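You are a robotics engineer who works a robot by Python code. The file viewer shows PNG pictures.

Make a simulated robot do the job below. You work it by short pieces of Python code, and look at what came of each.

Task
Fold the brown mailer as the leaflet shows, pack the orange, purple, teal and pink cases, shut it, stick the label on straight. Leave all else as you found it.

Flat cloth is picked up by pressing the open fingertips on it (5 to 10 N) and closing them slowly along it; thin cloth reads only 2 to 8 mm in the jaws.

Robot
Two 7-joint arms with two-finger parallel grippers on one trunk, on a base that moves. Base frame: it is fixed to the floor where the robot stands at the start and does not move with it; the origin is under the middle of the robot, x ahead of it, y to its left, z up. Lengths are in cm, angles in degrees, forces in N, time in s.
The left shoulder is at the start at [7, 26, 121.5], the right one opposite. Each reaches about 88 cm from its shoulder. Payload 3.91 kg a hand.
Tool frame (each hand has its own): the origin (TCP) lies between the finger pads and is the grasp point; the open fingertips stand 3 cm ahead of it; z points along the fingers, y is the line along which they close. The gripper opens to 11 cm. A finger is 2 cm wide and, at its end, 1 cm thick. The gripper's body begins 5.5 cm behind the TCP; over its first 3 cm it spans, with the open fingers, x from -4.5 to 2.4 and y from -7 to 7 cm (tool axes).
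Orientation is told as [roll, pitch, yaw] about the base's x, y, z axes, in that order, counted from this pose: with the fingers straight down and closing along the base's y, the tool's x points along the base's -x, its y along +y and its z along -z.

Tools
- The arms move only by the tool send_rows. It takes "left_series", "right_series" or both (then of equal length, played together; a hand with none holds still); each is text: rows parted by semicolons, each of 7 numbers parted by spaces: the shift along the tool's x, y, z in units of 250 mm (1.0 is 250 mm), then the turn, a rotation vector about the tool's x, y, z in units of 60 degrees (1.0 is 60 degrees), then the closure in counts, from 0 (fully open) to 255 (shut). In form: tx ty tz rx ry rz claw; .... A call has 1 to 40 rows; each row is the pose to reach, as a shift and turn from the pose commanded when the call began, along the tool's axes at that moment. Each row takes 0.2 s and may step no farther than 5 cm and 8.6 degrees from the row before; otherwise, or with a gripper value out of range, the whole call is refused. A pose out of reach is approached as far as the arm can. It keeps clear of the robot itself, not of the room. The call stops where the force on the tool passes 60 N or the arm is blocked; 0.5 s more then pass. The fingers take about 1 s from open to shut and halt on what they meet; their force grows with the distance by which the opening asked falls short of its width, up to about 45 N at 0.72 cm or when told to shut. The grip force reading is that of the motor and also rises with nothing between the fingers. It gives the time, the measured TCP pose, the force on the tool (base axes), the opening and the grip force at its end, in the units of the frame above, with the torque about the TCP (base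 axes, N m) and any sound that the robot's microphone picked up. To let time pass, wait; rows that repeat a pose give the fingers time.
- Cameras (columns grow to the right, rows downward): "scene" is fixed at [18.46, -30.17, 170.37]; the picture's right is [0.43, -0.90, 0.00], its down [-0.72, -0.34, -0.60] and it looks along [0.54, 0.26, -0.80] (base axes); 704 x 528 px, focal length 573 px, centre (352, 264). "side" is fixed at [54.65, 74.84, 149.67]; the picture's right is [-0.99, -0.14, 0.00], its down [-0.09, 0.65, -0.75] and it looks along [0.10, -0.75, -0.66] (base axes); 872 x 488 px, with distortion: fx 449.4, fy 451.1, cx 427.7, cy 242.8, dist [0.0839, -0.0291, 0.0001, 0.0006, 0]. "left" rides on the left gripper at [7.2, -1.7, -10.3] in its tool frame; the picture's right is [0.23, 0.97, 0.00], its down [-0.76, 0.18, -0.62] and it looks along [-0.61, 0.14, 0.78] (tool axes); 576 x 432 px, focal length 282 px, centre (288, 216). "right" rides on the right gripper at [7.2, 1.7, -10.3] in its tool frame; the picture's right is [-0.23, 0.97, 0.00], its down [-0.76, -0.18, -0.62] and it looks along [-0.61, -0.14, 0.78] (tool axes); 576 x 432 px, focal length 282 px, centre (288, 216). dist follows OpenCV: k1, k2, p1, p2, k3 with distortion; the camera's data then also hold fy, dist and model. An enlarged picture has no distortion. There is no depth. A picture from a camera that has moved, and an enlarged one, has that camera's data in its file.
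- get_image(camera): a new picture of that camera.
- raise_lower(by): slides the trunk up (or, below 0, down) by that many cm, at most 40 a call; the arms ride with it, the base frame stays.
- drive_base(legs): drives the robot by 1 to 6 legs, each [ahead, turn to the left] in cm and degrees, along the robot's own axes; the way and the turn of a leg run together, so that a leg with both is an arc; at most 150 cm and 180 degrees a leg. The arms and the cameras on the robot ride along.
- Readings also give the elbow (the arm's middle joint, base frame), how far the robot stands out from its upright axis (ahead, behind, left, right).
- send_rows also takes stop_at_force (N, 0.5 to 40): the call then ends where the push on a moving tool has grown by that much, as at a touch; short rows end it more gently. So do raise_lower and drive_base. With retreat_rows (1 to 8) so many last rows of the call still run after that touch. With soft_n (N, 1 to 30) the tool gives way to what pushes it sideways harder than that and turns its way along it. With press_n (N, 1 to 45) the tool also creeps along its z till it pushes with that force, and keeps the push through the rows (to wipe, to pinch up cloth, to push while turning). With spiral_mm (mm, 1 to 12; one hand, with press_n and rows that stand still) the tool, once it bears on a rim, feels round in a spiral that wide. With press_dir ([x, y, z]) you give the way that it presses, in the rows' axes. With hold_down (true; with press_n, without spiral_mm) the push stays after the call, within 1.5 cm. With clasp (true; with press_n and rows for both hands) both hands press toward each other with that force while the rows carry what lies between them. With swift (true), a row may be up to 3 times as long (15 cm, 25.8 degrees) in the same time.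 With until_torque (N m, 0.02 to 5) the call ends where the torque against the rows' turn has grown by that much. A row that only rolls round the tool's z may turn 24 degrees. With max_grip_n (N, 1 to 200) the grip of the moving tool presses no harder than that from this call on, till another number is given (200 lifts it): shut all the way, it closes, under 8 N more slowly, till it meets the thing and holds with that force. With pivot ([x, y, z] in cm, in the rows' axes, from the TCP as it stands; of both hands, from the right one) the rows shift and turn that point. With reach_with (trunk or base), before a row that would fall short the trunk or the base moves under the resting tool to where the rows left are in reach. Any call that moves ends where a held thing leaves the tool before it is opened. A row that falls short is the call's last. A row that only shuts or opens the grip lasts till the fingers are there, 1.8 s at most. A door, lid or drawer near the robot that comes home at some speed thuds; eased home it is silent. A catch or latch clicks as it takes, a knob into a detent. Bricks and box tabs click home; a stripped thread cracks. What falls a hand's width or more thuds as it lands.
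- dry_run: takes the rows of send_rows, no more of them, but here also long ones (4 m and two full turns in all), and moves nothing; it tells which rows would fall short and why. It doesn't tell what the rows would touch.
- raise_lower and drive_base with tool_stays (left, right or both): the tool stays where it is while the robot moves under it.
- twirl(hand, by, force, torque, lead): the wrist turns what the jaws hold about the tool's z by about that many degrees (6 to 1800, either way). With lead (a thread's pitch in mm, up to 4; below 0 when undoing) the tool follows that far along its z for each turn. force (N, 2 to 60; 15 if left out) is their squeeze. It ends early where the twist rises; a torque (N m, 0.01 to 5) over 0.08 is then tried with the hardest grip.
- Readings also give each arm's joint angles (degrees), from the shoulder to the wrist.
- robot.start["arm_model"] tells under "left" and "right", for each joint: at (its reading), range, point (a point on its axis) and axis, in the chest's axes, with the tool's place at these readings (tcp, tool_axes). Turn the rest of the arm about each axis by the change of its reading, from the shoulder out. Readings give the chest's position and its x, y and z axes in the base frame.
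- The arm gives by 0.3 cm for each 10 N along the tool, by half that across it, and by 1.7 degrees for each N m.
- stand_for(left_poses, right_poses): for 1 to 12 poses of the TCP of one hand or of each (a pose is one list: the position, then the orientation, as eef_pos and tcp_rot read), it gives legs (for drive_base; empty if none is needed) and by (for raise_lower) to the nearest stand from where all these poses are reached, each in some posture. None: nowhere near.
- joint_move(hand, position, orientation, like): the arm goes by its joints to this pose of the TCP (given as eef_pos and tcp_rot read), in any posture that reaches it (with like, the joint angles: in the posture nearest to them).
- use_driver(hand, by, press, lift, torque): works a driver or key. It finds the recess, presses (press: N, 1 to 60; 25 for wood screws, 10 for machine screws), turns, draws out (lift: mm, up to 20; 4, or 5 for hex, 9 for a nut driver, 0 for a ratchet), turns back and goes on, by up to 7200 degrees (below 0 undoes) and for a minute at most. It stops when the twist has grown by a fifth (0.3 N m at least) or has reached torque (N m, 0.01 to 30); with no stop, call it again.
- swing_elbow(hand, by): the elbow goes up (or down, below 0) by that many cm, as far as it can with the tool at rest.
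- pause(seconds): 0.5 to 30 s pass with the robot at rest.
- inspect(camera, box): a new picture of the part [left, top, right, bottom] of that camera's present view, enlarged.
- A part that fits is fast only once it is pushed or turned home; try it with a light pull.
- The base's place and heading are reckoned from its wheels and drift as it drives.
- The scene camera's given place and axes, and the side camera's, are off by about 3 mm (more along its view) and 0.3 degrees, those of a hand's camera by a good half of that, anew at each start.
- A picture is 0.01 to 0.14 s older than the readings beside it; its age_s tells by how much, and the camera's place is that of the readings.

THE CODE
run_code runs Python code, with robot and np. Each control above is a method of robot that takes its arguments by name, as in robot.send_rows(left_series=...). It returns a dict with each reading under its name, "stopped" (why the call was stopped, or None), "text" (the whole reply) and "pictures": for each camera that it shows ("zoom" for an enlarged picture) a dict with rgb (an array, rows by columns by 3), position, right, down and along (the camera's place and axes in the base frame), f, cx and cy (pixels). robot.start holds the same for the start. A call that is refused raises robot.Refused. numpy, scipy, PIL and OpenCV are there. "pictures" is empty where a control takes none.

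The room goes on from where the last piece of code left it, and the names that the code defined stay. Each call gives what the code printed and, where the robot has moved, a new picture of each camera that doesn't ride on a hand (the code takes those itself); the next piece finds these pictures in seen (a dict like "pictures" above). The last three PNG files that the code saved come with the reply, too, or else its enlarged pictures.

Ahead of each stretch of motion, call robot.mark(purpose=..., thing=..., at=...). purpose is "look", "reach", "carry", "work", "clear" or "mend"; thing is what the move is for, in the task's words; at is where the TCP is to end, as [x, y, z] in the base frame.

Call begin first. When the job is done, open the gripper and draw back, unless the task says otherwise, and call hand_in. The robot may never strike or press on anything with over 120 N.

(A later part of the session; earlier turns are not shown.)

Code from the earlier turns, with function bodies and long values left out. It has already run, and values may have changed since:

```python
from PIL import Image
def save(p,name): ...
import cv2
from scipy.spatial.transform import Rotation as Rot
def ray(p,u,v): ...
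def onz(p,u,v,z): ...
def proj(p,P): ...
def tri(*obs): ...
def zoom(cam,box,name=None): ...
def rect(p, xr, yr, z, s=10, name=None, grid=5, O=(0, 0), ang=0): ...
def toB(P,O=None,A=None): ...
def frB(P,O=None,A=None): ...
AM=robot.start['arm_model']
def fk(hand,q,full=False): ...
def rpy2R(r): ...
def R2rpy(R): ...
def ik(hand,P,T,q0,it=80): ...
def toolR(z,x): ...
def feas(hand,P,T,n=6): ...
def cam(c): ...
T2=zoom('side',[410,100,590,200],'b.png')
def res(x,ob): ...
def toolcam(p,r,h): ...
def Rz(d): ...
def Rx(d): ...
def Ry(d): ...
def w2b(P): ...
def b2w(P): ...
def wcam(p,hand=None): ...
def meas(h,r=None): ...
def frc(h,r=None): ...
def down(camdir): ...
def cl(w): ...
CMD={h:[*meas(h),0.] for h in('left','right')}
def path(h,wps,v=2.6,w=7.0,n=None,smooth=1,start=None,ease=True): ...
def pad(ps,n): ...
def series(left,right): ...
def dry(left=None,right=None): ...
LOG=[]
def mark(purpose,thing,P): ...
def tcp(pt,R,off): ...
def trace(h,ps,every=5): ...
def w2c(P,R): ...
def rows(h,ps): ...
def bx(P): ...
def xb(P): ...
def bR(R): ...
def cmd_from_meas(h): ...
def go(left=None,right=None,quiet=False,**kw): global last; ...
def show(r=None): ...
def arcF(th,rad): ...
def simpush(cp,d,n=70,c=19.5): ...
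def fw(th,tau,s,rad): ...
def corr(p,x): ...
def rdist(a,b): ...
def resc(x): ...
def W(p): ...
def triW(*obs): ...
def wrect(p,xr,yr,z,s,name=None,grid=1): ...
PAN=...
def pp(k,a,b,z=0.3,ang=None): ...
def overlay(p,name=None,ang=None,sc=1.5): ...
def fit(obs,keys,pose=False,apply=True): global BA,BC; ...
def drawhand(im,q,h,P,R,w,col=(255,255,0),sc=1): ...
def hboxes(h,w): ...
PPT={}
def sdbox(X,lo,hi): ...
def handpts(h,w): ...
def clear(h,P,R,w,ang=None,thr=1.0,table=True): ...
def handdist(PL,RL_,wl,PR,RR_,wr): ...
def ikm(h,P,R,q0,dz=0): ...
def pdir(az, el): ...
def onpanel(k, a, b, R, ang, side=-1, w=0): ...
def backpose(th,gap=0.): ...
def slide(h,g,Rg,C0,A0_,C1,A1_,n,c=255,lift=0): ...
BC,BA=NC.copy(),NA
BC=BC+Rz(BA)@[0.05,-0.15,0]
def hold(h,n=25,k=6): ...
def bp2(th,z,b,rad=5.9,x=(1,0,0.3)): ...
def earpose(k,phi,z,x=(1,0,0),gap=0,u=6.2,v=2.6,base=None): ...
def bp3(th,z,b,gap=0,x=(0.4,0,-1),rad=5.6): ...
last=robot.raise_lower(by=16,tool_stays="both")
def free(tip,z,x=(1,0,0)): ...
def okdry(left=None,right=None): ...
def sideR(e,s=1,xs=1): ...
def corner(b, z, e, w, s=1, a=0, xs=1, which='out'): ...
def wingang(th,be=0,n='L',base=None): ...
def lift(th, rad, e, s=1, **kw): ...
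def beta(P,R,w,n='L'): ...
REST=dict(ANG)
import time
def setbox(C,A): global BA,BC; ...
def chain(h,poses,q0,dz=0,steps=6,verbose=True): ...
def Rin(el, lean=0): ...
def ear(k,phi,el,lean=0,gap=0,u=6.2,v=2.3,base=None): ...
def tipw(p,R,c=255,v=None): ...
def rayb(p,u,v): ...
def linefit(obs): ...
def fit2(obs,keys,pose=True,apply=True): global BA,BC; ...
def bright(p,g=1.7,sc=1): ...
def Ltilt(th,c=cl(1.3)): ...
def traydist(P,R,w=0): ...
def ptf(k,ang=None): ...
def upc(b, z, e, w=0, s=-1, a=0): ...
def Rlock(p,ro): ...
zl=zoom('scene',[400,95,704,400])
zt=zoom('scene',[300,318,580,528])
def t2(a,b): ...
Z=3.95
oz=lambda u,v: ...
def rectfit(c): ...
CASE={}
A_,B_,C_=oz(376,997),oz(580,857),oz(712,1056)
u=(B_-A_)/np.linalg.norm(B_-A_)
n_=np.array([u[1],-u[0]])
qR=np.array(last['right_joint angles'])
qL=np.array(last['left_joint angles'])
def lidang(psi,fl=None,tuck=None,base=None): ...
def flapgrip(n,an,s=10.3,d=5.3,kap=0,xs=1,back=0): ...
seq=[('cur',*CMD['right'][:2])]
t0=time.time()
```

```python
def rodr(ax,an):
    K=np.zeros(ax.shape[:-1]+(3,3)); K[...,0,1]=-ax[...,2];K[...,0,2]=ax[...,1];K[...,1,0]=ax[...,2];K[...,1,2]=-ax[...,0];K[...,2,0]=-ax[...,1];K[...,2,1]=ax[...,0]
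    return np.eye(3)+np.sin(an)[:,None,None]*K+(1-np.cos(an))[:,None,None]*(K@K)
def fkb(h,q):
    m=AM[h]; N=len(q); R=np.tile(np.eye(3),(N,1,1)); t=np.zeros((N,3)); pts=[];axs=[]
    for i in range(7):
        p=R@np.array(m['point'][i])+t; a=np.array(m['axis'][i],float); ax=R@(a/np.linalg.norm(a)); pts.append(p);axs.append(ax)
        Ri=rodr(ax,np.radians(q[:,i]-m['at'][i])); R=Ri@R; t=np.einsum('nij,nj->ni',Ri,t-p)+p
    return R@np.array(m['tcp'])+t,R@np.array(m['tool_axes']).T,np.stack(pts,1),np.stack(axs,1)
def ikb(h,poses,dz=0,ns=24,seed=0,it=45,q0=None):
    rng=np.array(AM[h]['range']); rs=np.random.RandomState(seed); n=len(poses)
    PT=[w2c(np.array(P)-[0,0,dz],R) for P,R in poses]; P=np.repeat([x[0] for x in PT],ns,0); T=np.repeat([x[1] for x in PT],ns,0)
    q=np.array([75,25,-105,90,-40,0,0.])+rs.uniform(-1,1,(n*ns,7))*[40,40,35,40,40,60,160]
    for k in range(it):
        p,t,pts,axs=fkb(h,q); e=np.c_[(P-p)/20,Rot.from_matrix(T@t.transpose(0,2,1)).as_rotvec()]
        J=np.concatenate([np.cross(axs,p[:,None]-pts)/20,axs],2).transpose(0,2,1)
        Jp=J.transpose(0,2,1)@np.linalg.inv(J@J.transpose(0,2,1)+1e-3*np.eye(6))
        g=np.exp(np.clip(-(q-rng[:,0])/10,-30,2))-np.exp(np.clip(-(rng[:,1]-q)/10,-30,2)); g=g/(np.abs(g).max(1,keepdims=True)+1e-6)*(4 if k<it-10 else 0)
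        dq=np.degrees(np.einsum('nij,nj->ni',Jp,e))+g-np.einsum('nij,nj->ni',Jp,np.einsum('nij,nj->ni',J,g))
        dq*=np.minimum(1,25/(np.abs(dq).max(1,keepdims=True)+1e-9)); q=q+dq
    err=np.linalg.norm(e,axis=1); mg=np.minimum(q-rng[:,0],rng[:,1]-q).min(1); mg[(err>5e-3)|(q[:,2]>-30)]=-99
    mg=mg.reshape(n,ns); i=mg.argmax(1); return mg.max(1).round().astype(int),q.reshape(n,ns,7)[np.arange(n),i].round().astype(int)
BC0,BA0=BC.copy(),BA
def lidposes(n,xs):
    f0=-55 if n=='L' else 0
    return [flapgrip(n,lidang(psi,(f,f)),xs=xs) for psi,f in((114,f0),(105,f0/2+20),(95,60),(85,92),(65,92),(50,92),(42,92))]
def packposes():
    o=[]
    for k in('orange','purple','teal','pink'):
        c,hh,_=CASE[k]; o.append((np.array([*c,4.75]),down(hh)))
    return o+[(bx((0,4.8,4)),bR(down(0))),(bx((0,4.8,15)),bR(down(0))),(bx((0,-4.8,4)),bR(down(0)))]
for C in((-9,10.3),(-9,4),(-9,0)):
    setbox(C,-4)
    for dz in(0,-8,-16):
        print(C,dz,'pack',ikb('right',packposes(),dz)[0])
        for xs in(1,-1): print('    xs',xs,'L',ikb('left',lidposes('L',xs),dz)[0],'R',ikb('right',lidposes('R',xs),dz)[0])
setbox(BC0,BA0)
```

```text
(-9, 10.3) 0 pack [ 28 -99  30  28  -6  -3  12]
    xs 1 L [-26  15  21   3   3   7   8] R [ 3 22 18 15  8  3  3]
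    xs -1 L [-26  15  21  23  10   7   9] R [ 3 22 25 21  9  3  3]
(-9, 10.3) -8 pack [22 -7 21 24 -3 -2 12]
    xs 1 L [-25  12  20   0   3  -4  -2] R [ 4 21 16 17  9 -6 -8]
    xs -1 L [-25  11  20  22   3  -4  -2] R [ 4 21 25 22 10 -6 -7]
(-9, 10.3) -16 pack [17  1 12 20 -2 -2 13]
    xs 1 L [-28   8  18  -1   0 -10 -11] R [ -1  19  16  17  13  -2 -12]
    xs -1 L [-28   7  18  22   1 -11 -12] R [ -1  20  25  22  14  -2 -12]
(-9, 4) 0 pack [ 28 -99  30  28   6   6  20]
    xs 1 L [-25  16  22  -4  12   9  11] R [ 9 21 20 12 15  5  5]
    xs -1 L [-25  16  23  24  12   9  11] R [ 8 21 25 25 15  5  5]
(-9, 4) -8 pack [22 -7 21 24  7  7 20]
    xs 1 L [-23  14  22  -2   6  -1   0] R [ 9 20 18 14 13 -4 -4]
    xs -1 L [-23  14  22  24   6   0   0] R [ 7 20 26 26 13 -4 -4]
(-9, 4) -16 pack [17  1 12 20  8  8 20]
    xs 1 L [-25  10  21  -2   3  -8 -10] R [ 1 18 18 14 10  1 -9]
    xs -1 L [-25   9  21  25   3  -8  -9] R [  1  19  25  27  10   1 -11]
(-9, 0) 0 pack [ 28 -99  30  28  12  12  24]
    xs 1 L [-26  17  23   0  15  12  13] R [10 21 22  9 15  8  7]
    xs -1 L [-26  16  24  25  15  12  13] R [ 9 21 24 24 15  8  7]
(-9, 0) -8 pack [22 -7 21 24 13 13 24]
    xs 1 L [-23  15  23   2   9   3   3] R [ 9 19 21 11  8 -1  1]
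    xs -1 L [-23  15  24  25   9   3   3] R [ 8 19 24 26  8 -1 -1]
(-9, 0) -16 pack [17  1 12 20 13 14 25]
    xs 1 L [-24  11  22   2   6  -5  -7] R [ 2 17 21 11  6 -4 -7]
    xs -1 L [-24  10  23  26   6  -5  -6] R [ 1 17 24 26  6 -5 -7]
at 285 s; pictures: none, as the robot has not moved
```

```python
c,hh,_=CASE['purple']
def casegrip(k,off=0,pitch=0,tipz=1.75,flip=0):
    c,hh,_=CASE[k]; R=Rz(hh+flip)@Ry(-pitch)@down(0); tip=np.array([*c,tipz+abs(np.sin(np.radians(pitch)))])+Rz(hh+flip)@[off,0,0]
    return tip-3*R[:,2],R
for dz in(0,-5,-10,-15):
    ps_=[casegrip('purple',off,p,flip=f) for f in(0,180) for off,p in((0,0),(-2,0),(-2,15),(0,30),(2,0),(0,-15))]
    print(dz,ikb('right',ps_,dz,ns=30)[0])
print(ikb('right',[casegrip('purple',-2,15)],-10))
for C in((-9,0),(-6,0),(-3,0),(-6,-3)):
    setbox(C,0)
    for dz in(5,0,-10):
        print(C,dz,'pack',ikb('right',packposes()[4:],dz)[0],'L',ikb('left',lidposes('L',-1),dz)[0],'R',ikb('right',lidposes('R',1),dz)[0])
setbox(BC0,BA0)
```

```text
0 [-99 -29 -24  26 -99 -99 -99 -99 -99 -99 -28 -29]
-5 [-13  -8  -5  32 -20 -99 -13 -20 -99 -99  -8 -10]
-10 [ -4   2  14  21 -10 -11  -4 -10 -99 -99   1   4]
-15 [  0   7  13  10  -6  -8   0  -6 -13 -99   5   8]
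(array([12]), array([[  85,   11, -135,   25,  -67,   24,   17]]))
(-9, 0) 5 pack [12 12 24] L [-24  19  24  24  17  19  18] R [-2 20 23  3 17 19 18]
(-9, 0) 0 pack [13 12 24] L [-20  18  24  24  14  11  13] R [ 2 20 23  5 15 12 12]
(-9, 0) -10 pack [13 13 24] L [-18  15  24  26   7  -1   0] R [-1 17 23  7  8 -1  1]
(-6, 0) 5 pack [11 12 24] L [-99  14  24  24  19  22  22] R [-19  18  23   0  14  23  22]
(-6, 0) 0 pack [12 12 24] L [-30  14  23  24  19  15  17] R [-15  17  23   2  19  16  17]
(-6, 0) -10 pack [13 13 24] L [-20  12  23  25  12   4   4] R [-9 14 22  4 14  5  5]
(-3, 0) 5 pack [ 8 11 22] L [-99  -2  23  24  21  27  27] R [-30  13  22   3   9  27  27]
(-3, 0) 0 pack [10 11 23] L [-99   2  23  24  21  19  21] R [-27  13  22   1  12  19  21]
(-3, 0) -10 pack [12 12 24] L [-99  -1  21  24  19   9   9] R [-25   9  21   1  15  11   9]
(-6, -3) 5 pack [15 16 26] L [-99  13  24  24  19  22  21] R [-18  18  23   0  11  21  24]
(-6, -3) 0 pack [16 16 25] L [-99  13  24  25  19  14  15] R [-15  17  22  -1  16  14  15]
(-6, -3) -10 pack [17 17 24] L [-20  12  23  26  16   7   3] R [-9 14 22  1 11  2  3]
at 285 s; pictures: none, as the robot has not moved
```

```python
print(ikb('right',[casegrip('purple',o,p) for o,p in((0,20),(0,25),(-1,25),(0,30),(1,30))]+[casegrip('teal',3,10)],0)[0])
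for C in((-9,0),(-7.5,0),(-7.5,-3)):
    setbox(C,0)
    pl_=[(bx((0+1,4.8,4.5))-3*(bR(Ry(-28)@down(0)))[:,2],bR(Ry(-28)@down(0))),(bx((0+1,4.8,12))-3*(bR(Ry(-28)@down(0)))[:,2],bR(Ry(-28)@down(0))),(bx((0+1,-4.8,2))-3*(bR(Ry(-28)@down(0)))[:,2],bR(Ry(-28)@down(0)))]
    print(C,'purple place',ikb('right',pl_,0)[0])
    for xs in(1,-1):
        for kap in(-12,0,12):
            st=[flapgrip('R',lidang(psi,(f,f)),xs=xs,kap=kap) for psi,f in((114,0),(100,0),(97,45),(95,92),(80,92),(65,92),(55,92),(45,92))]
            print('   xs',xs,'kap',kap,ikb('right',st,0)[0])
    # closing the tuck: hand points away from the robot, jaws up and down
    for hd in(0,180):
        o=[]
        for el,tip in((75,(-9,0,23)),(65,(-9,0,17)),(50,(-8,0,13)),(60,(-7,0,10))):
            R=bR(Ry(-(90-el))@down(270 if hd==0 else 90)); o.append((bx(tip)-3*R[:,2],R))
        print('   tuck R',hd,ikb('right',o,0)[0],'L',ikb('left',o,0)[0])
setbox(BC0,BA0)
```

```text
[-32 -37 -35  26  25  24]
(-9, 0) purple place [18  5 15]
   xs 1 kap -12 [-9 15 18  6  3 13 16 11]
   xs 1 kap 0 [ 2 21 23  0  9 15  7 13]
   xs 1 kap 12 [15 26 27  4 19  8 11 16]
   xs -1 kap -12 [-15  15  18  23  25  22  16  12]
   xs -1 kap 0 [ 2 21 23 25 24 15  9 13]
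   xs -1 kap 12 [13 27 28 24 19  8 11 16]
   tuck R 0 [10 -1 -2  3] L [10 -1 -6 -2]
   tuck R 180 [ 9 -2 -5 -2] L [11  0 -2  3]
(-7.5, 0) purple place [20  7 17]
   xs 1 kap -12 [-20  15  17   8   2  10  19  12]
   xs 1 kap 0 [-8 20 23  1  7 18  9 15]
   xs 1 kap 12 [ 7 26 27  3 16  9 13 17]
   xs -1 kap -12 [-19  15  17  22  25  23  19  13]
   xs -1 kap 0 [-8 21 23 24 24 18 10 15]
   xs -1 kap 12 [ 7 26 28 24 21  9 13 17]
   tuck R 0 [11  1  0  5] L [11  1 -2  1]
   tuck R 180 [10  0 -2  0] L [12  2  0  5]
(-7.5, -3) purple place [19  9 18]
   xs 1 kap -12 [-17  14  16  10  -1   7  16  14]
   xs 1 kap 0 [-7 20 22  2  4 15 12 13]
   xs 1 kap 12 [ 6 25 27  0 13 11 11 15]
   xs -1 kap -12 [-20  15  16  21  24  22  16  13]
   xs -1 kap 0 [-7 20 22 24 24 16 12 13]
   xs -1 kap 12 [ 6 25 27 24 19 11 11 15]
   tuck R 0 [13  3  1  5] L [ 8 -1 -4 -1]
   tuck R 180 [13  3 -5  2] L [ 9  0 -1  4]
at 285 s; pictures: none, as the robot has not moved
```

```python
print(ikb('right',[casegrip('purple',o,p) for o,p in((0,20),(0,25),(0,28),(0,30),(0,35))],0,ns=60,it=70))
for C in((-9,-1),(-5,-1),(-1,-1)):
    setbox(C,0)
    for yaw in(0,20,40,60):
      res=[]
      for hd in(270,90):
        o=[]
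        for el,tip in((75,(-9,0,23)),(65,(-9,0,17)),(50,(-8,0,13)),(60,(-7,0,10))):
            R=bR(Rz(yaw)@Ry(-(90-el))@down(hd)); o.append((bx(tip)-3*R[:,2],R))
        res.append(ikb('right',o,0)[0])
      print(C,yaw,*res)
setbox(BC0,BA0)
```

```text
(array([-32, -37, -41,  28,  26]), array([[  71,    5, -179,   15,  -29,   49,   56],
       [  70,    3, -184,   15,  -31,   48,   59],
       [  70,    1, -188,   15,  -31,   48,   62],
       [  52,   13,  -30,   30,   -6,  -78,  -80],
       [  53,   12,  -37,   28,   -2,  -78,  -79]]))
(-9, -1) 0 [11  0 -2  3] [10 -1 -6 -2]
(-9, -1) 20 [11  5 12 14] [11  5  5  7]
(-9, -1) 40 [10  8  9 17] [10  8 10 17]
(-9, -1) 60 [11  9 11 19] [11  9  7 19]
(-5, -1) 0 [14  6  3  7] [13  5  1  5]
(-5, -1) 20 [18 12 16 17] [17 12 16 15]
(-5, -1) 40 [17 14 15 23] [17 14 15 23]
(-5, -1) 60 [18 16 17 25] [18 16  7 19]
(-1, -1) 0 [17 11  8 11] [16 10  6 10]
(-1, -1) 20 [21 18 21 20] [21 18 21 20]
(-1, -1) 40 [24 21 21 29] [24 21 20 29]
(-1, -1) 60 [25 23 24 31] [25 23  7 15]
at 285 s; pictures: none, as the robot has not moved
```

```python
setbox(BC0,BA0)
C1=np.array([-7.,-2,0]); A1b=0
gl=xb(meas('left')[0])+[0,-0.1,0.25]; Rgl=Rz(-BA)@CMD['left'][1]; gr=xb(meas('right')[0])+[0,0,0.05]; Rgr=Rz(-BA)@CMD['right'][1]
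Ls=[(bx(gl),bR(Rgl),cl(1.2))]+slide('left',gl,Rgl,BC0,BA0,C1,A1b,9,cl(1.2)); Rs=[(bx(gr),bR(Rgr),CMD['right'][2])]+slide('right',gr,Rgr,BC0,BA0,C1,A1b,9,CMD['right'][2])
Ls[0]=(Ls[0][0],Ls[0][1],CMD['left'][2]); Ls=[(P,R,CMD['left'][2]) for P,R,c in Ls]
if okdry(Ls,Rs):
    mark('carry','brown mailer',Rs[-1][0])
    r=go(Ls,Rs,quiet=True); setbox(C1,A1b); show()
```

```text
left box [-0.83 12.64  4.35] err [ 0.02 -0.02  0.03] rerr [-1.   1.6  0.8] F [ 1.2  0.7 -0.9] T [-0.23  0.02 -0.06] w 1.41 gf 3.6 q [75, 10, -118, 103, -69, -41, 4]
right box [  0.33 -12.32   5.68] err [-0.06 -0.03  0.54] rerr [-1.4 -0.  -0.3] F [-0.4  0.4  0. ] T [0.2  0.   0.05] w 1.45 gf 3.7 q [81, 9, -125, 105, -66, -39, 7]
t 288.0 chest z 137.44 stopped:  []
at 288 s; pictures: scene, side
```

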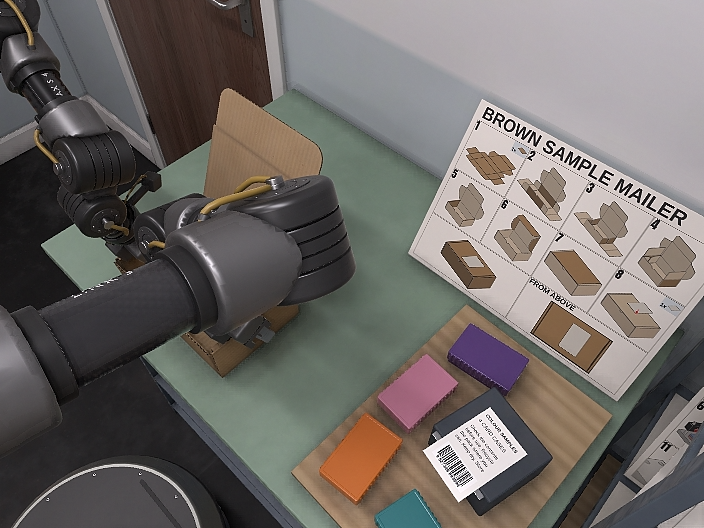

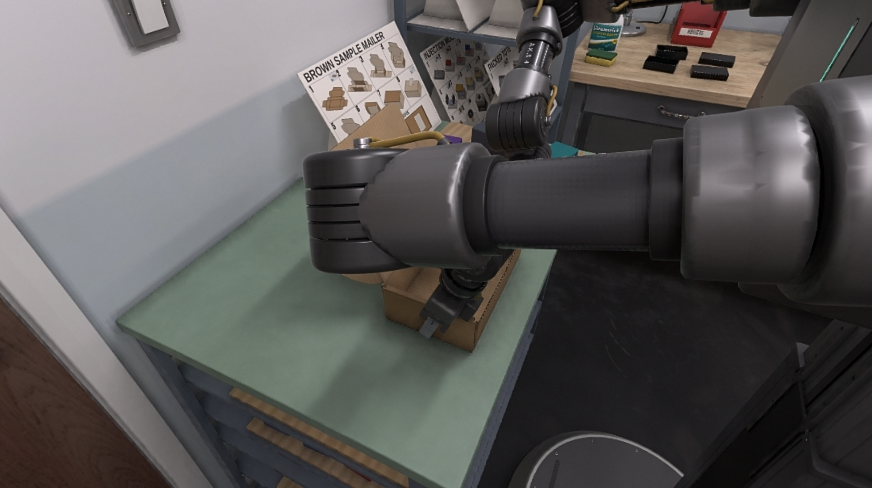

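```python
CMD['right'][0]=meas('right')[0]; CMD['right'][1]=Rx(-1.1)@CMD['right'][1]
PL,RL,cL=CMD['left']; PR,RR,cR=CMD['right']
Po,Ro=casegrip('orange')
wl=[(PL+[0,-0.1,0.4],None,cl(3),0.3),(PL+[-0.5,-0.3,8],None,cl(3)),tipw((2,18,19),Rx(-5)@Ry(-8)@down(10),255),tipw((7,22,26),Rx(-10)@down(20),255)]
wr=[(PR+[0,0.1,0.4],None,cl(3),0.3),(PR+[-0.7,0.2,8],None,cl(3)),(np.array([-9,-24,17.]),Ry(-8)@down(3),cl(7)),(Po+[0,0,12],Ro,cl(9))]
psR=path('right',wr); psL=path('left',wl,n=len(psR))
for l,r_ in zip(psL,psR): print(xb(l[0]+3*l[1][:,2]).round(1),clear('left',l[0],l[1],11*(1-l[2]/255),REST,0.6),xb(r_[0]+3*r_[1][:,2]).round(1),clear('right',r_[0],r_[1],11*(1-r_[2]/255),REST,0.6))
print(clear('left',psL[-1][0]-[0,0,12],psL[-1][1],0,REST,4))
if okdry(psL,psR):
    mark('reach','orange case',Po)
    r=go(psL,psR)
    pr=cam('right')
    def drawcases(p,name,sc=1.5):
        im=overlay(p,None,None,sc); q=W(p)
        for k,(c,hh,_) in CASE.items():
            X=np.array([[*c,3.95]])+np.array([[x,y,0] for x,y in((-5.3,-3.28),(5.3,-3.28),(5.3,3.28),(-5.3,3.28))])@Rz(hh).T
            if ((X-q['position'])@q['along']).min()>2: cv2.polylines(im,[np.clip(proj(q,X)*sc*8,-3e4,3e4).astype(np.int32)],True,(255,255,0),1,cv2.LINE_AA,3)
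        Image.fromarray(im).save(name)
    drawcases(pr,'r.png'); ps=cam('scene'); pd=cam('side'); drawcases(ps,'s.png'); drawcases(pd,'d.png')
```

```text
[ 0.3 12.9  1.6] {'efL': (0.3, 'tip+'), 'ebL': (0.4, 'tip+'), 'outL': (0.1, 'fin-'), 'topL': (0.2, 'fin-'), 'inL': (-0.0, 'tip+')} [  1.5 -12.6   3. ] {'efR': (0.3, 'fin+'), 'ebR': (0.3, 'fin+'), 'outR': (-0.1, 'fin+'), 'topR': (-0.1, 'fin+'), 'inR': (0.3, 'tip-')}
[ 0.3 12.8  2. ] {'outL': (0.5, 'fin-'), 'topL': (0.5, 'fin-'), 'inL': (0.4, 'tip+')} [  1.4 -12.5   3.5] {'outR': (0.3, 'fin+'), 'topR': (0.4, 'fin+')}
[ 0.2 12.8  3. ] {} [  1.3 -12.5   5. ] {}
[ 0.1 12.7  4.9] {} [  1.1 -12.5   7.2] {}
[-0.1 12.7  7.1] {} [  0.8 -12.7   9.5] {}
[-0.1 12.8  9.2] {} [  0.5 -13.9  11.1] {}
[ 0.2 13.5 11. ] {} [ -0.1 -15.8  12. ] {}
[ 0.5 14.5 12.8] {} [ -0.6 -18.1  12.7] {}
[ 1.  15.5 14.6] {} [ -1.2 -20.4  13.4] {}
[ 1.4 16.5 16.3] {} [ -1.6 -22.7  13.9] {}
[ 1.9 17.5 18.1] {} [ -1.8 -25.2  14. ] {}
[ 2.6 18.4 19.8] {} [ -2.  -27.7  13.9] {}
[ 3.7 19.3 21.3] {} [ -2.2 -30.2  13.9] {}
[ 4.8 20.2 22.9] {} [ -2.4 -32.7  13.8] {}
[ 5.8 21.1 24.3] {} [ -2.5 -35.   13.8] {}
[ 6.6 21.7 25.4] {} [ -2.7 -36.7  13.8] {}
[ 7. 22. 26.] {} [ -2.7 -37.7  13.8] {}
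{}
left box [ 7.44 22.76 28.78] err [ 0.44  0.24 -0.17] rerr [-0.8  1.2  0.6] F [ 0.7 -0.3 -0.6] T [ 0.   -0.01 -0.02] w 0.0 gf 31.1 q [104, 34, -108, 100, -69, 15, -2]
right box [ -2.9  -37.55  17.04] err [-0.19  0.12  0.29] rerr [-0.9 -0.4 -0.1] F [-0.   1.  -0.8] T [-0.04 -0.01 -0.01] w 8.94 gf 0.1 q [100, 55, -124, 115, -65, -6, -38]
t 291.9 chest z 137.76 stopped:  []
at 292 s; pictures: scene, side, r.png, s.png, d.png
```

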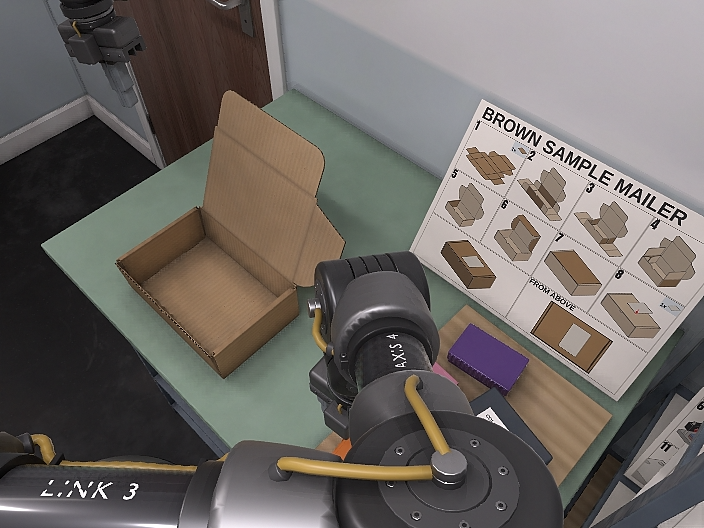

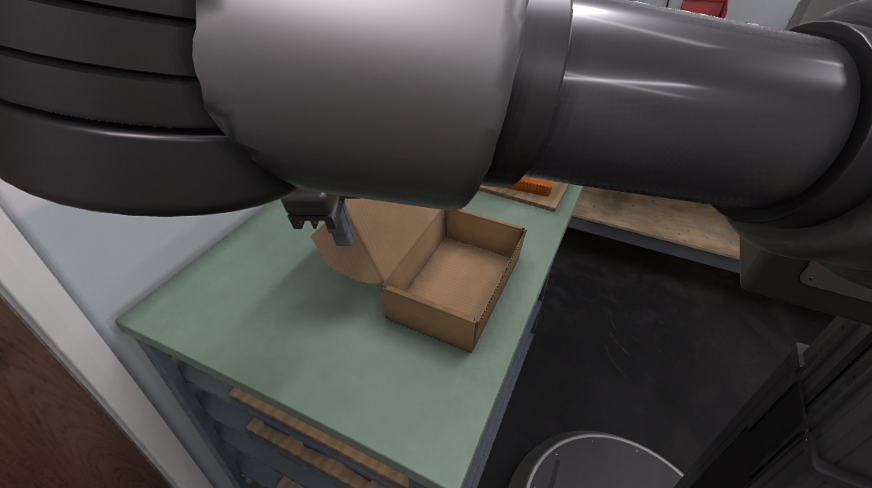

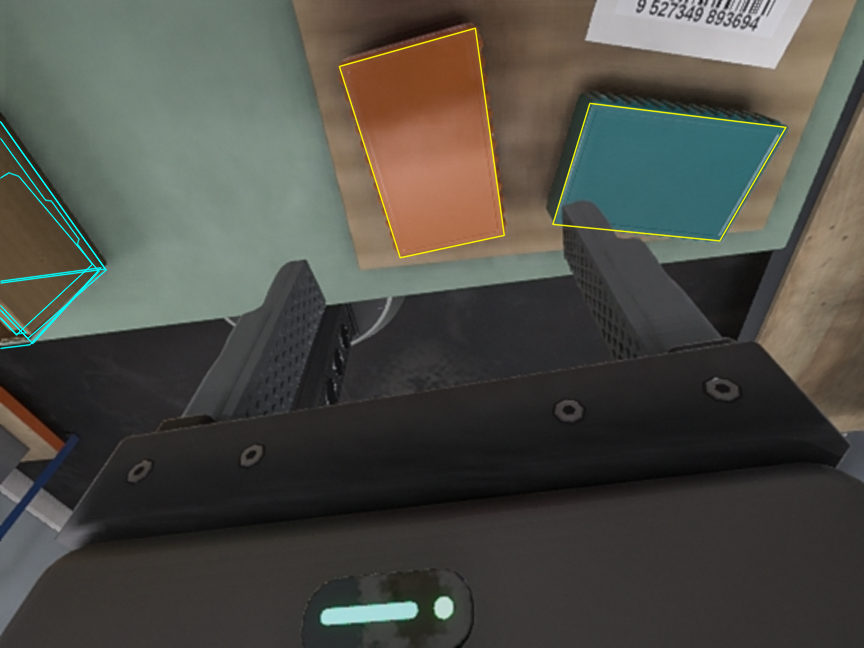

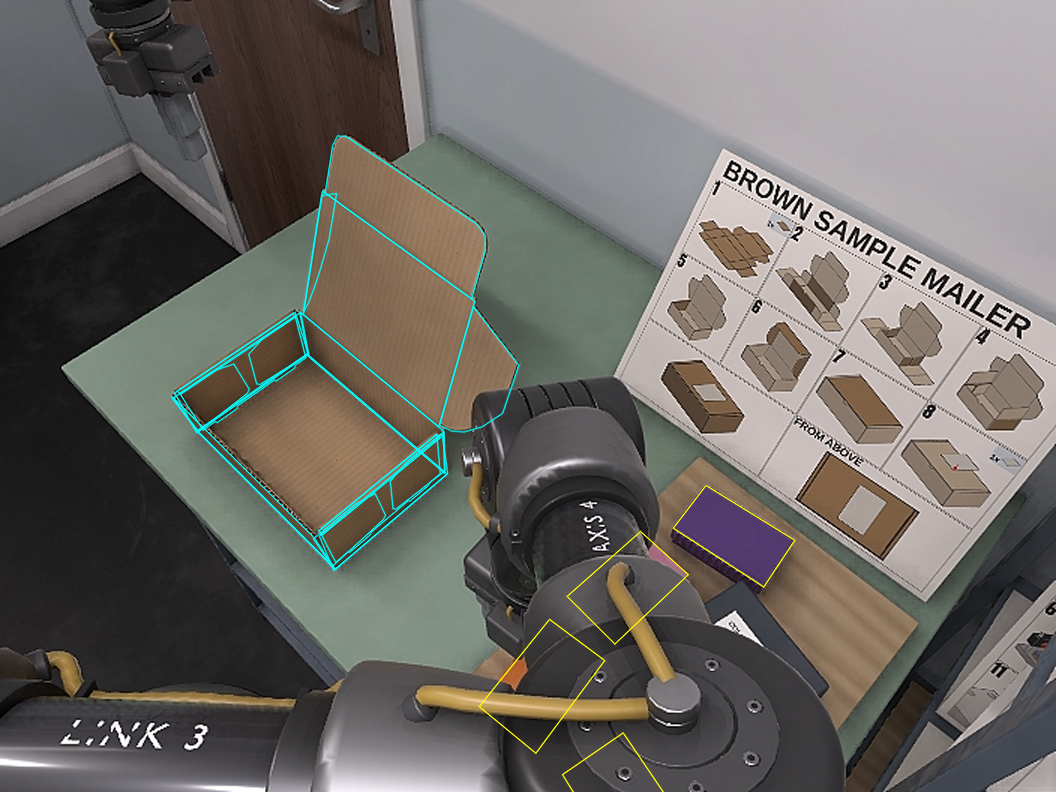

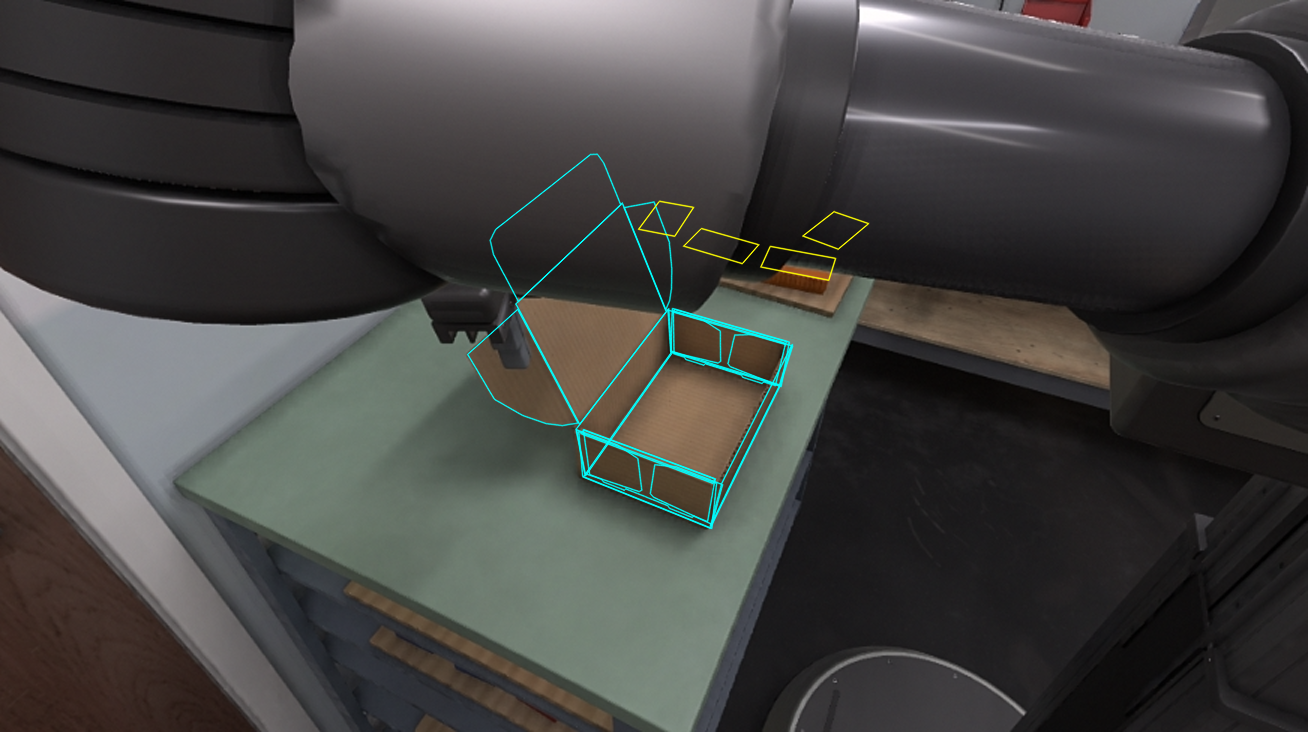

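```python
def sync(h): CMD[h][0],CMD[h][1]=meas(h)
def trunk(by,**kw):
    global last
    r=robot.raise_lower(by=by,**kw); last=r; LOG.append(r['text'])
    for h in CMD: CMD[h][0]=CMD[h][0]+[0,0,by]
    show(); return r
sync('left'); sync('right')
r=trunk(-12.0)
pr=cam('right'); drawcases(pr,'r.png')
```

```text
left box [ 7.44 22.81 16.93] err [0.01 0.04 0.15] rerr [ 0.1 -0.1 -0. ] F [-1.   0.2  0.2] T [-0.02 -0.02 -0.01] w 0.0 gf 31.6 q [106, 34, -109, 100, -68, 16, -1]
right box [ -2.98 -37.51   5.02] err [-0.08  0.04 -0.02] rerr [ 0.1 -0.1 -0.1] F [0.2 0.8 0.1] T [-0.    0.01  0.02] w 8.94 gf 0.1 q [100, 55, -123, 115, -65, -6, -38]
t 294.0 chest z 125.5 stopped:  []
at 294 s; pictures: scene, side, r.png
```

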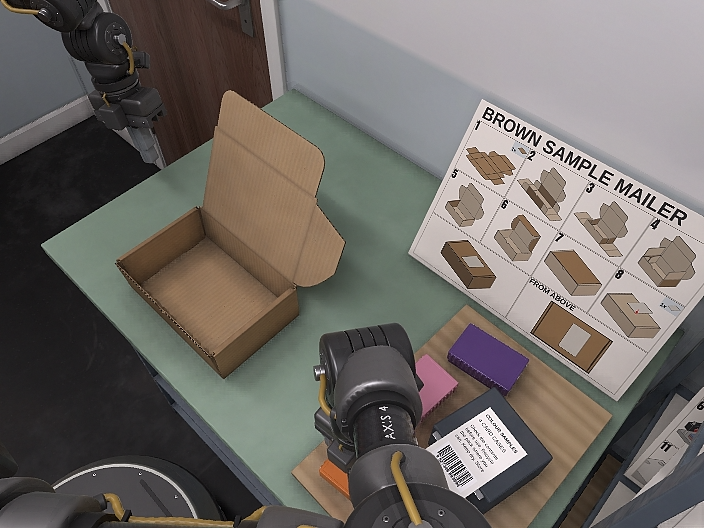

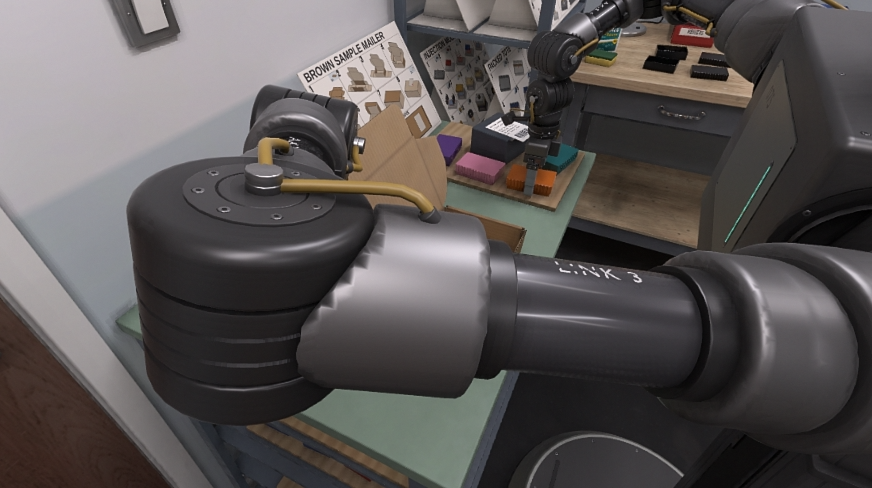

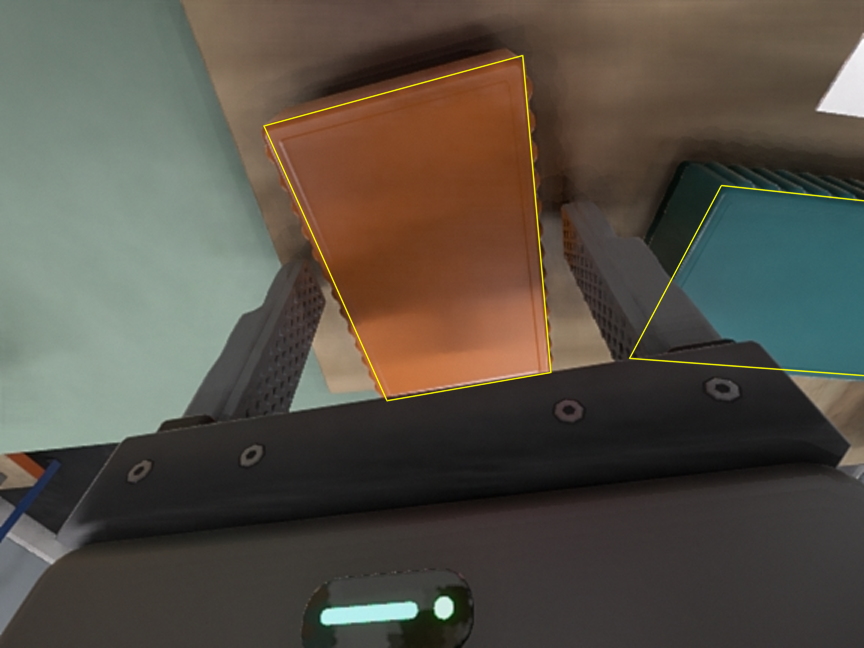

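```python
def grip(P,R,w=6.5):
    ps=[(P,R,cl(7.3)),(P,R,cl(w)),(P,R,cl(w))]; return go(None,ps[:2])
def place_pose(k,b,layer,off=0,pitch=0,a=-0.3,tipz=1.75):
    R=bR(Ry(-pitch)@down(0)); tip=bx((a+off,b,tipz+abs(np.sin(np.radians(pitch)))-1.25+0.3+layer*HC)); return tip-3*R[:,2],R
HC=2.7
mark('carry','orange case',place_pose('orange',4.8,0)[0])
r=grip(Po,Ro)
Pp,Rp=place_pose('orange',4.8,0)
wp=[(Po+[0,0.3,3.5],Ro,None),(np.array([-9,-29,13.5]),None,None),(np.array([-7.8,-16,15.3]),Rp,None),(Pp+[0,-3,11],Rp,None),(Pp+[0,0,6.5],Rp,None),(Pp+[0,0,0.9],Rp,None)]
psP=path('right',wp,v=3.0)
for P_,R_,c_ in psP: print(xb(P_).round(1),clear('right',P_,R_,6.9,REST,2.0))
if 6.3<r['right_gripper_width']<7.2 and okdry(None,psP):
    r=go(None,psP); pr=cam('right'); overlay(pr,'r.png')
```

```text
left box [ 7.32 22.76 16.75] err [-0.11 -0.01 -0.03] rerr [ 0.1 -0.1 -0. ] F [ 0.2 -0.9  1. ] T [ 0.    0.02 -0.02] w 0.0 gf 31.8 q [105, 34, -109, 100, -68, 16, -1]
right box [ -2.87 -37.72   4.76] err [-0.16 -0.05  0.01] rerr [-0.   0.5 -0.1] F [-0.1 -0.4  3.1] T [-0.04 -0.03  0.  ] w 6.95 gf 26.2 q [99, 55, -123, 114, -65, -5, -40]
t 295.0 chest z 125.52 stopped:  []
[ -2.7 -37.6   5.8] {}
[ -2.7 -36.9   7.5] {}
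[ -2.6 -35.2   9.2] {}
[ -2.4 -32.7  10.6] {}
[ -2.2 -30.2  11.9] {}
[ -2.  -27.5  13. ] {}
[ -1.8 -24.8  13.8] {}
[ -1.5 -21.9  14.2] {}
[ -1.3 -19.   14.6] {}
[ -1.  -16.2  15. ] {}
[ -0.8 -13.3  15.2] {}
[ -0.7 -10.4  15.2] {}
[-0.6 -7.5 15.1] {}
[-0.5 -4.6 15. ] {}
[-0.4 -1.7 14.9] {}
[-0.3  0.9 14.4] {}
[-0.3  3.  12.8] {}
[-0.3  4.3 10.4] {}
[-0.3  4.8  7.8] {}
[-0.3  4.8  5.8] {}
[-0.3  4.8  4.7] {'floor': (1.4, 'tip+'), 'lid': (1.8, 'cam'), 'table': 1.7}
left box [ 7.36 22.77 16.72] err [-0.08  0.01 -0.06] rerr [ 0.1 -0.1 -0. ] F [ 0.4 -0.3  0.6] T [ 0.01 -0.04 -0.01] w 0.0 gf 31.7 q [105, 34, -109, 100, -68, 16, -1]
right box [-0.23  4.87  4.79] err [0.07 0.07 0.09] rerr [ 0.4  0.4 -0.2] F [-0.3  0.  -0.9] T [-0.01  0.03  0.03] w 6.94 gf 26.0 q [95, -8, -116, 89, -63, 6, 7]
t 299.6 chest z 125.56 stopped:  []
at 300 s; pictures: scene, side, r.png
```

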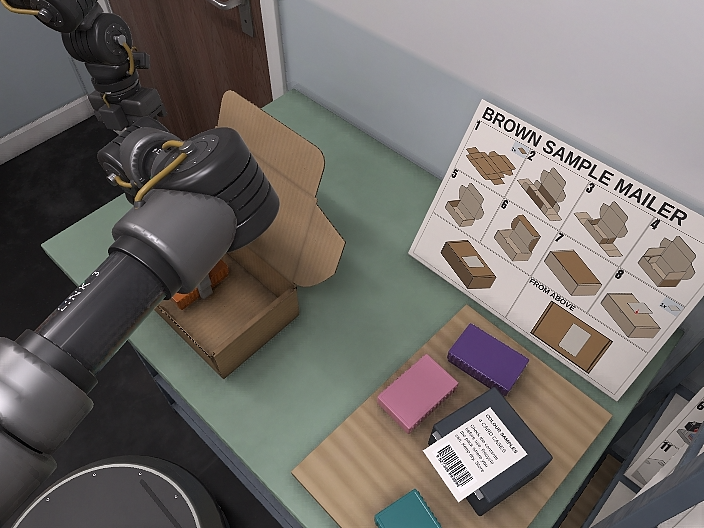

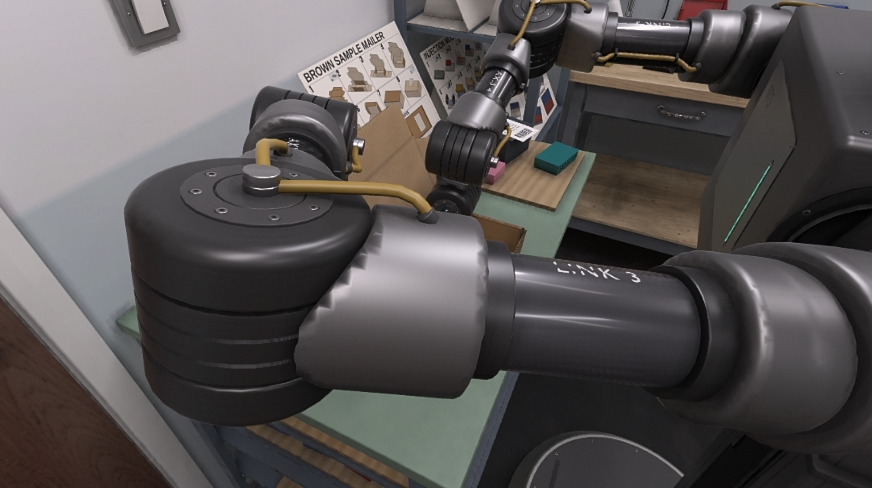

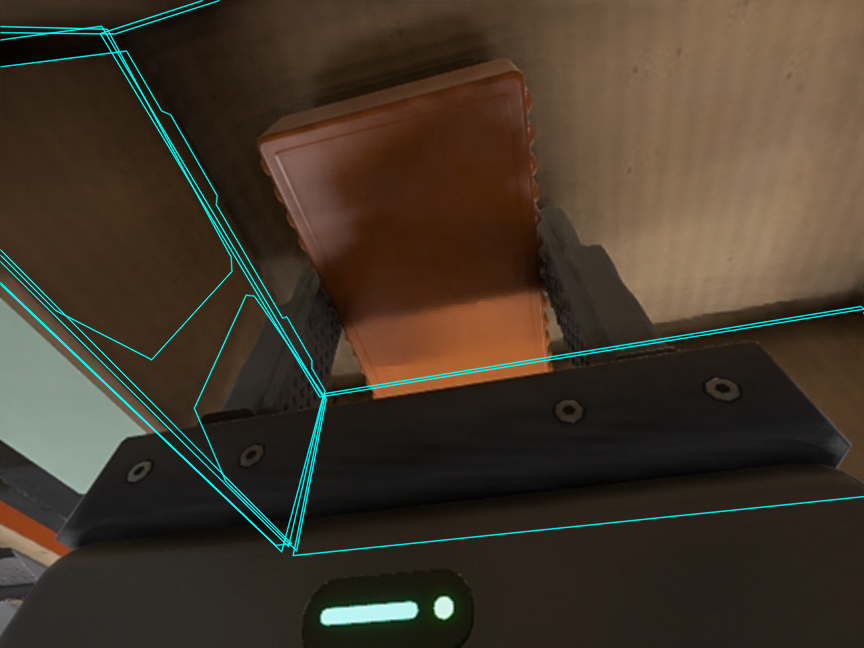

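```python
def setdown(Pp,Rp):
    ps=path('right',[(Pp-[0,0,0.08],Rp,None)],n=3,smooth=0); return go(None,ps)
r=setdown(Pp,Rp)
Pg,Rg=casegrip('purple',-2,15)
def leave(Pp,Rp): return [(Pp+[0,0,0.05],Rp,cl(8.1))]
c81=cl(8.1)
st=leave(Pp,Rp)
wp=[(Pp+[0,0,5],Rp,c81),(Pp+[0,-3,10],Rp,cl(8.3)),(np.array([-6,-17,16.5]),down(335),None),(np.array([3,-34,16]),Rz(-65)@Ry(-10)@down(0),None),(Pg+[-0.5,0.5,6.5],Rg,cl(8.4))]
psQ=st+path('right',wp,v=3.0,start=st[0])
for P_,R_,c_ in psQ: print(P_.round(1),clear('right',P_,R_,8.3,REST,2.5,False))
if okdry(None,psQ):
    mark('reach','purple case',Pg)
    r=go(None,psQ); pr=cam('right'); drawcases(pr,'r.png')
```

```text
left box [ 7.33 22.76 16.74] err [-0.1  -0.   -0.04] rerr [ 0.1 -0.1 -0. ] F [ 0.4 -0.2  0.1] T [ 0.03 -0.06  0.04] w 0.0 gf 31.6 q [105, 34, -109, 100, -68, 16, -1]
right box [-0.17  4.8   3.82] err [0.13 0.   0.1 ] rerr [ 0.3  0.3 -0.2] F [ 1.  -1.2  3.5] T [-0.17 -0.03  0.05] w 6.94 gf 25.9 q [94, -8, -116, 88, -63, 5, 6]
t 300.6 chest z 125.56 stopped:  []
[-7.3  2.8  3.8] {'floor': (0.5, 'tip+'), 'lid': (1.4, 'cam'), 'efL': (2.0, 'mnt-'), 'ebL': (2.0, 'fin-'), 'outL': (2.2, 'mnt-'), 'topL': (1.5, 'mnt-'), 'inL': (1.5, 'mnt-')}
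[-7.3  2.8  4.9] {'floor': (1.6, 'tip+'), 'lid': (1.9, 'cam'), 'efL': (2.0, 'fin-'), 'ebL': (2.0, 'fin-'), 'outL': (2.3, 'mnt-'), 'topL': (1.6, 'fin-'), 'inL': (1.6, 'fin-')}
[-7.3  2.7  6.9] {'efL': (2.1, 'fin-'), 'ebL': (2.1, 'fin-'), 'outL': (2.4, 'fin-'), 'topL': (1.7, 'fin-'), 'inL': (1.7, 'fin-')}
[-7.3  2.1  9.5] {'topL': (2.4, 'fin-'), 'inL': (2.4, 'fin-')}
[-7.3  0.8 11.9] {}
[-7.2 -1.3 13.6] {}
[-7.  -3.9 14.4] {}
[-6.8 -6.7 14.8] {}
[-6.6 -9.6 15.3] {}
[ -6.4 -12.4  15.8] {}
[ -6.  -15.3  16.2] {}
[ -5.3 -18.   16.4] {}
[ -4.1 -20.6  16.4] {}
[ -2.7 -23.1  16.3] {}
[ -1.4 -25.7  16.2] {'flR': (2.4, 'fin-')}
[ -0.  -28.3  16.2] {}
[  1.3 -30.8  16.1] {}
[  2.9 -33.2  15.8] {}
[  4.9 -34.9  15.2] {}
[  7.2 -36.3  14.3] {}
[  9.6 -37.6  13.3] {}
[ 11.9 -38.9  12.4] {}
[ 13.5 -39.8  11.8] {}
[ 14.4 -40.3  11.4] {}
left box [ 7.36 22.76 16.72] err [-0.07 -0.   -0.06] rerr [ 0.1 -0.1 -0. ] F [-0.4  0.6 -0.1] T [-0.03  0.01  0.02] w 0.0 gf 31.2 q [105, 34, -109, 100, -68, 16, -1]
right box [ 21.36 -38.2   11.24] err [-0.07  0.05 -0.17] rerr [ 0.2  0.1 -0.3] F [ 1.  -0.1  0.3] T [-0.01  0.02 -0.01] w 8.35 gf 0.2 q [97, 17, -131, 43, -73, 19, 22]
t 305.8 chest z 125.79 stopped:  []
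at 306 s; pictures: scene, side, r.png
```

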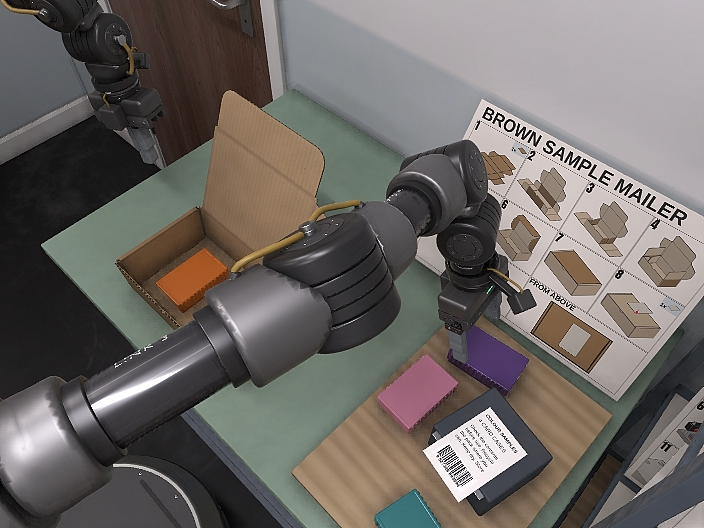

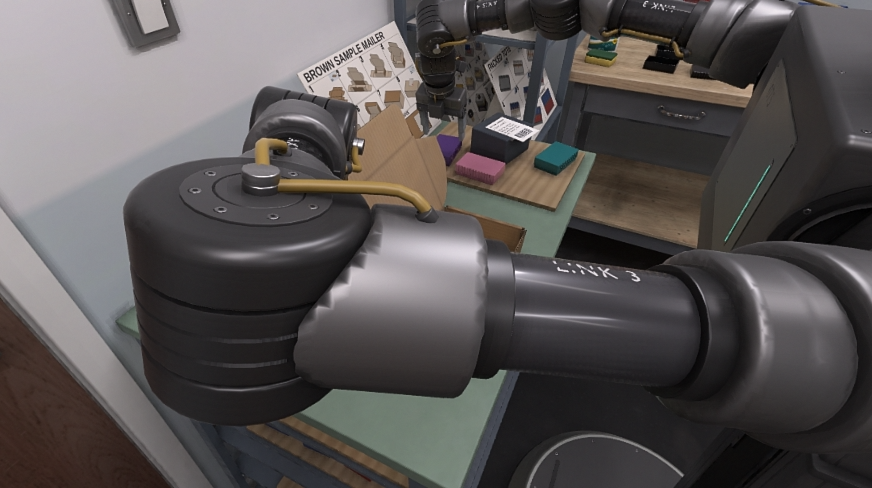

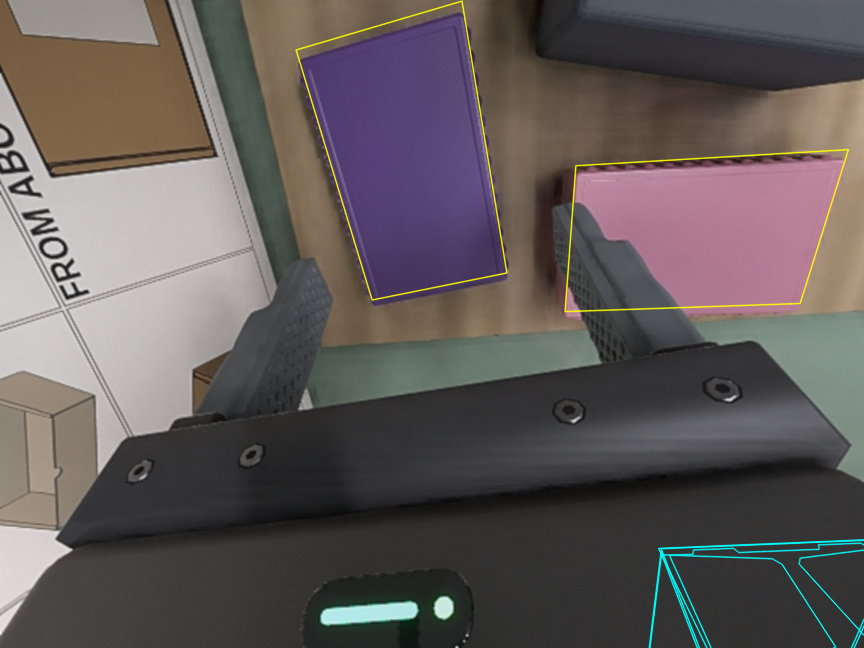

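```python
CASE['purple']=(CASE['purple'][0]+[0,0.3],CASE['purple'][1],None)
Pg,Rg=casegrip('purple',-2,15)
def caseclear(k,Pg,Rg,P,R,thr=2.0):
    c,hh,_=CASE[k]; Rc=R@Rg.T@Rz(hh); Cc=P+R@Rg.T@(np.array([*c,2.6])-Pg); out={}
    for kk in PAN:
        Rr,t=ptf(kk,REST); X=((PPT[kk]@Rr.T+t)@Rz(BA).T+BC-Cc)@Rc; d=float(sdbox(X,(-5.3,-3.5,-1.35),(5.3,3.5,1.35)).min())-0.12
        if d<thr and kk[:2] not in('ef','eb','ou'): out[kk]=round(d,1)
    return out
psG=path('right',[(Pg+[0,0,3],Rg,None),(Pg,Rg,None)],v=2.4)+[(Pg,Rg,cl(6.5))]
Pp,Rp=place_pose('purple',4.8,1,-2,15)
wp=[(Pg+[0,0.3,4],Rg,None),(np.array([8,-37,14.5]),Rz(-68)@Ry(-15)@down(0),None),(np.array([-4,-31,16]),Rz(-35)@Ry(-15)@down(0),None),(np.array([-10.5,-16,16]),Rz(-3)@Rp,None),(Pp+[0,-3,9],Rp,None),(Pp+[0,0,5],Rp,None),(Pp+[0,0,0.9],Rp,None)]
psP=path('right',wp,v=3.0,start=psG[-1])
for P_,R_,c_ in psP: print(P_.round(1),clear('right',P_,R_,6.9,REST,2.0,False),caseclear('purple',Pg,Rg,P_,R_))
print(len(psG),len(psP),okdry(None,psG+psP))
```

```text
[ 14.9 -40.4   6. ] {} {}
[ 14.6 -40.1   7.9] {} {}
[ 13.3 -39.4  10. ] {} {}
[ 11.3 -38.5  11.9] {} {}
[  9.  -37.5  13.4] {} {}
[  6.7 -36.3  14.5] {} {}
[  4.2 -35.1  15. ] {} {}
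[  1.6 -33.8  15.3] {} {}
[ -0.9 -32.5  15.6] {} {}
[ -3.2 -31.   15.9] {} {}
[ -4.9 -28.8  16. ] {} {}
[ -6.1 -26.1  16. ] {} {}
[ -7.3 -23.4  16. ] {} {}
[ -8.5 -20.6  16. ] {} {}
[ -9.6 -17.8  16. ] {} {}
[-10.3 -15.   16. ] {} {}
[-10.4 -12.1  15.9] {} {}
[-10.3  -9.1  15.8] {} {}
[-10.2  -6.1  15.8] {} {}
[-10.2  -3.1  15.7] {} {}
[-10.1  -0.4  15. ] {} {}
[-10.1   1.5  13.1] {} {}
[-10.1   2.5  10.6] {} {}
[-10.1   2.8   8.7] {} {}
[-10.1   2.8   7.6] {} {}
6 25 True
at 306 s; pictures: scene, side
```

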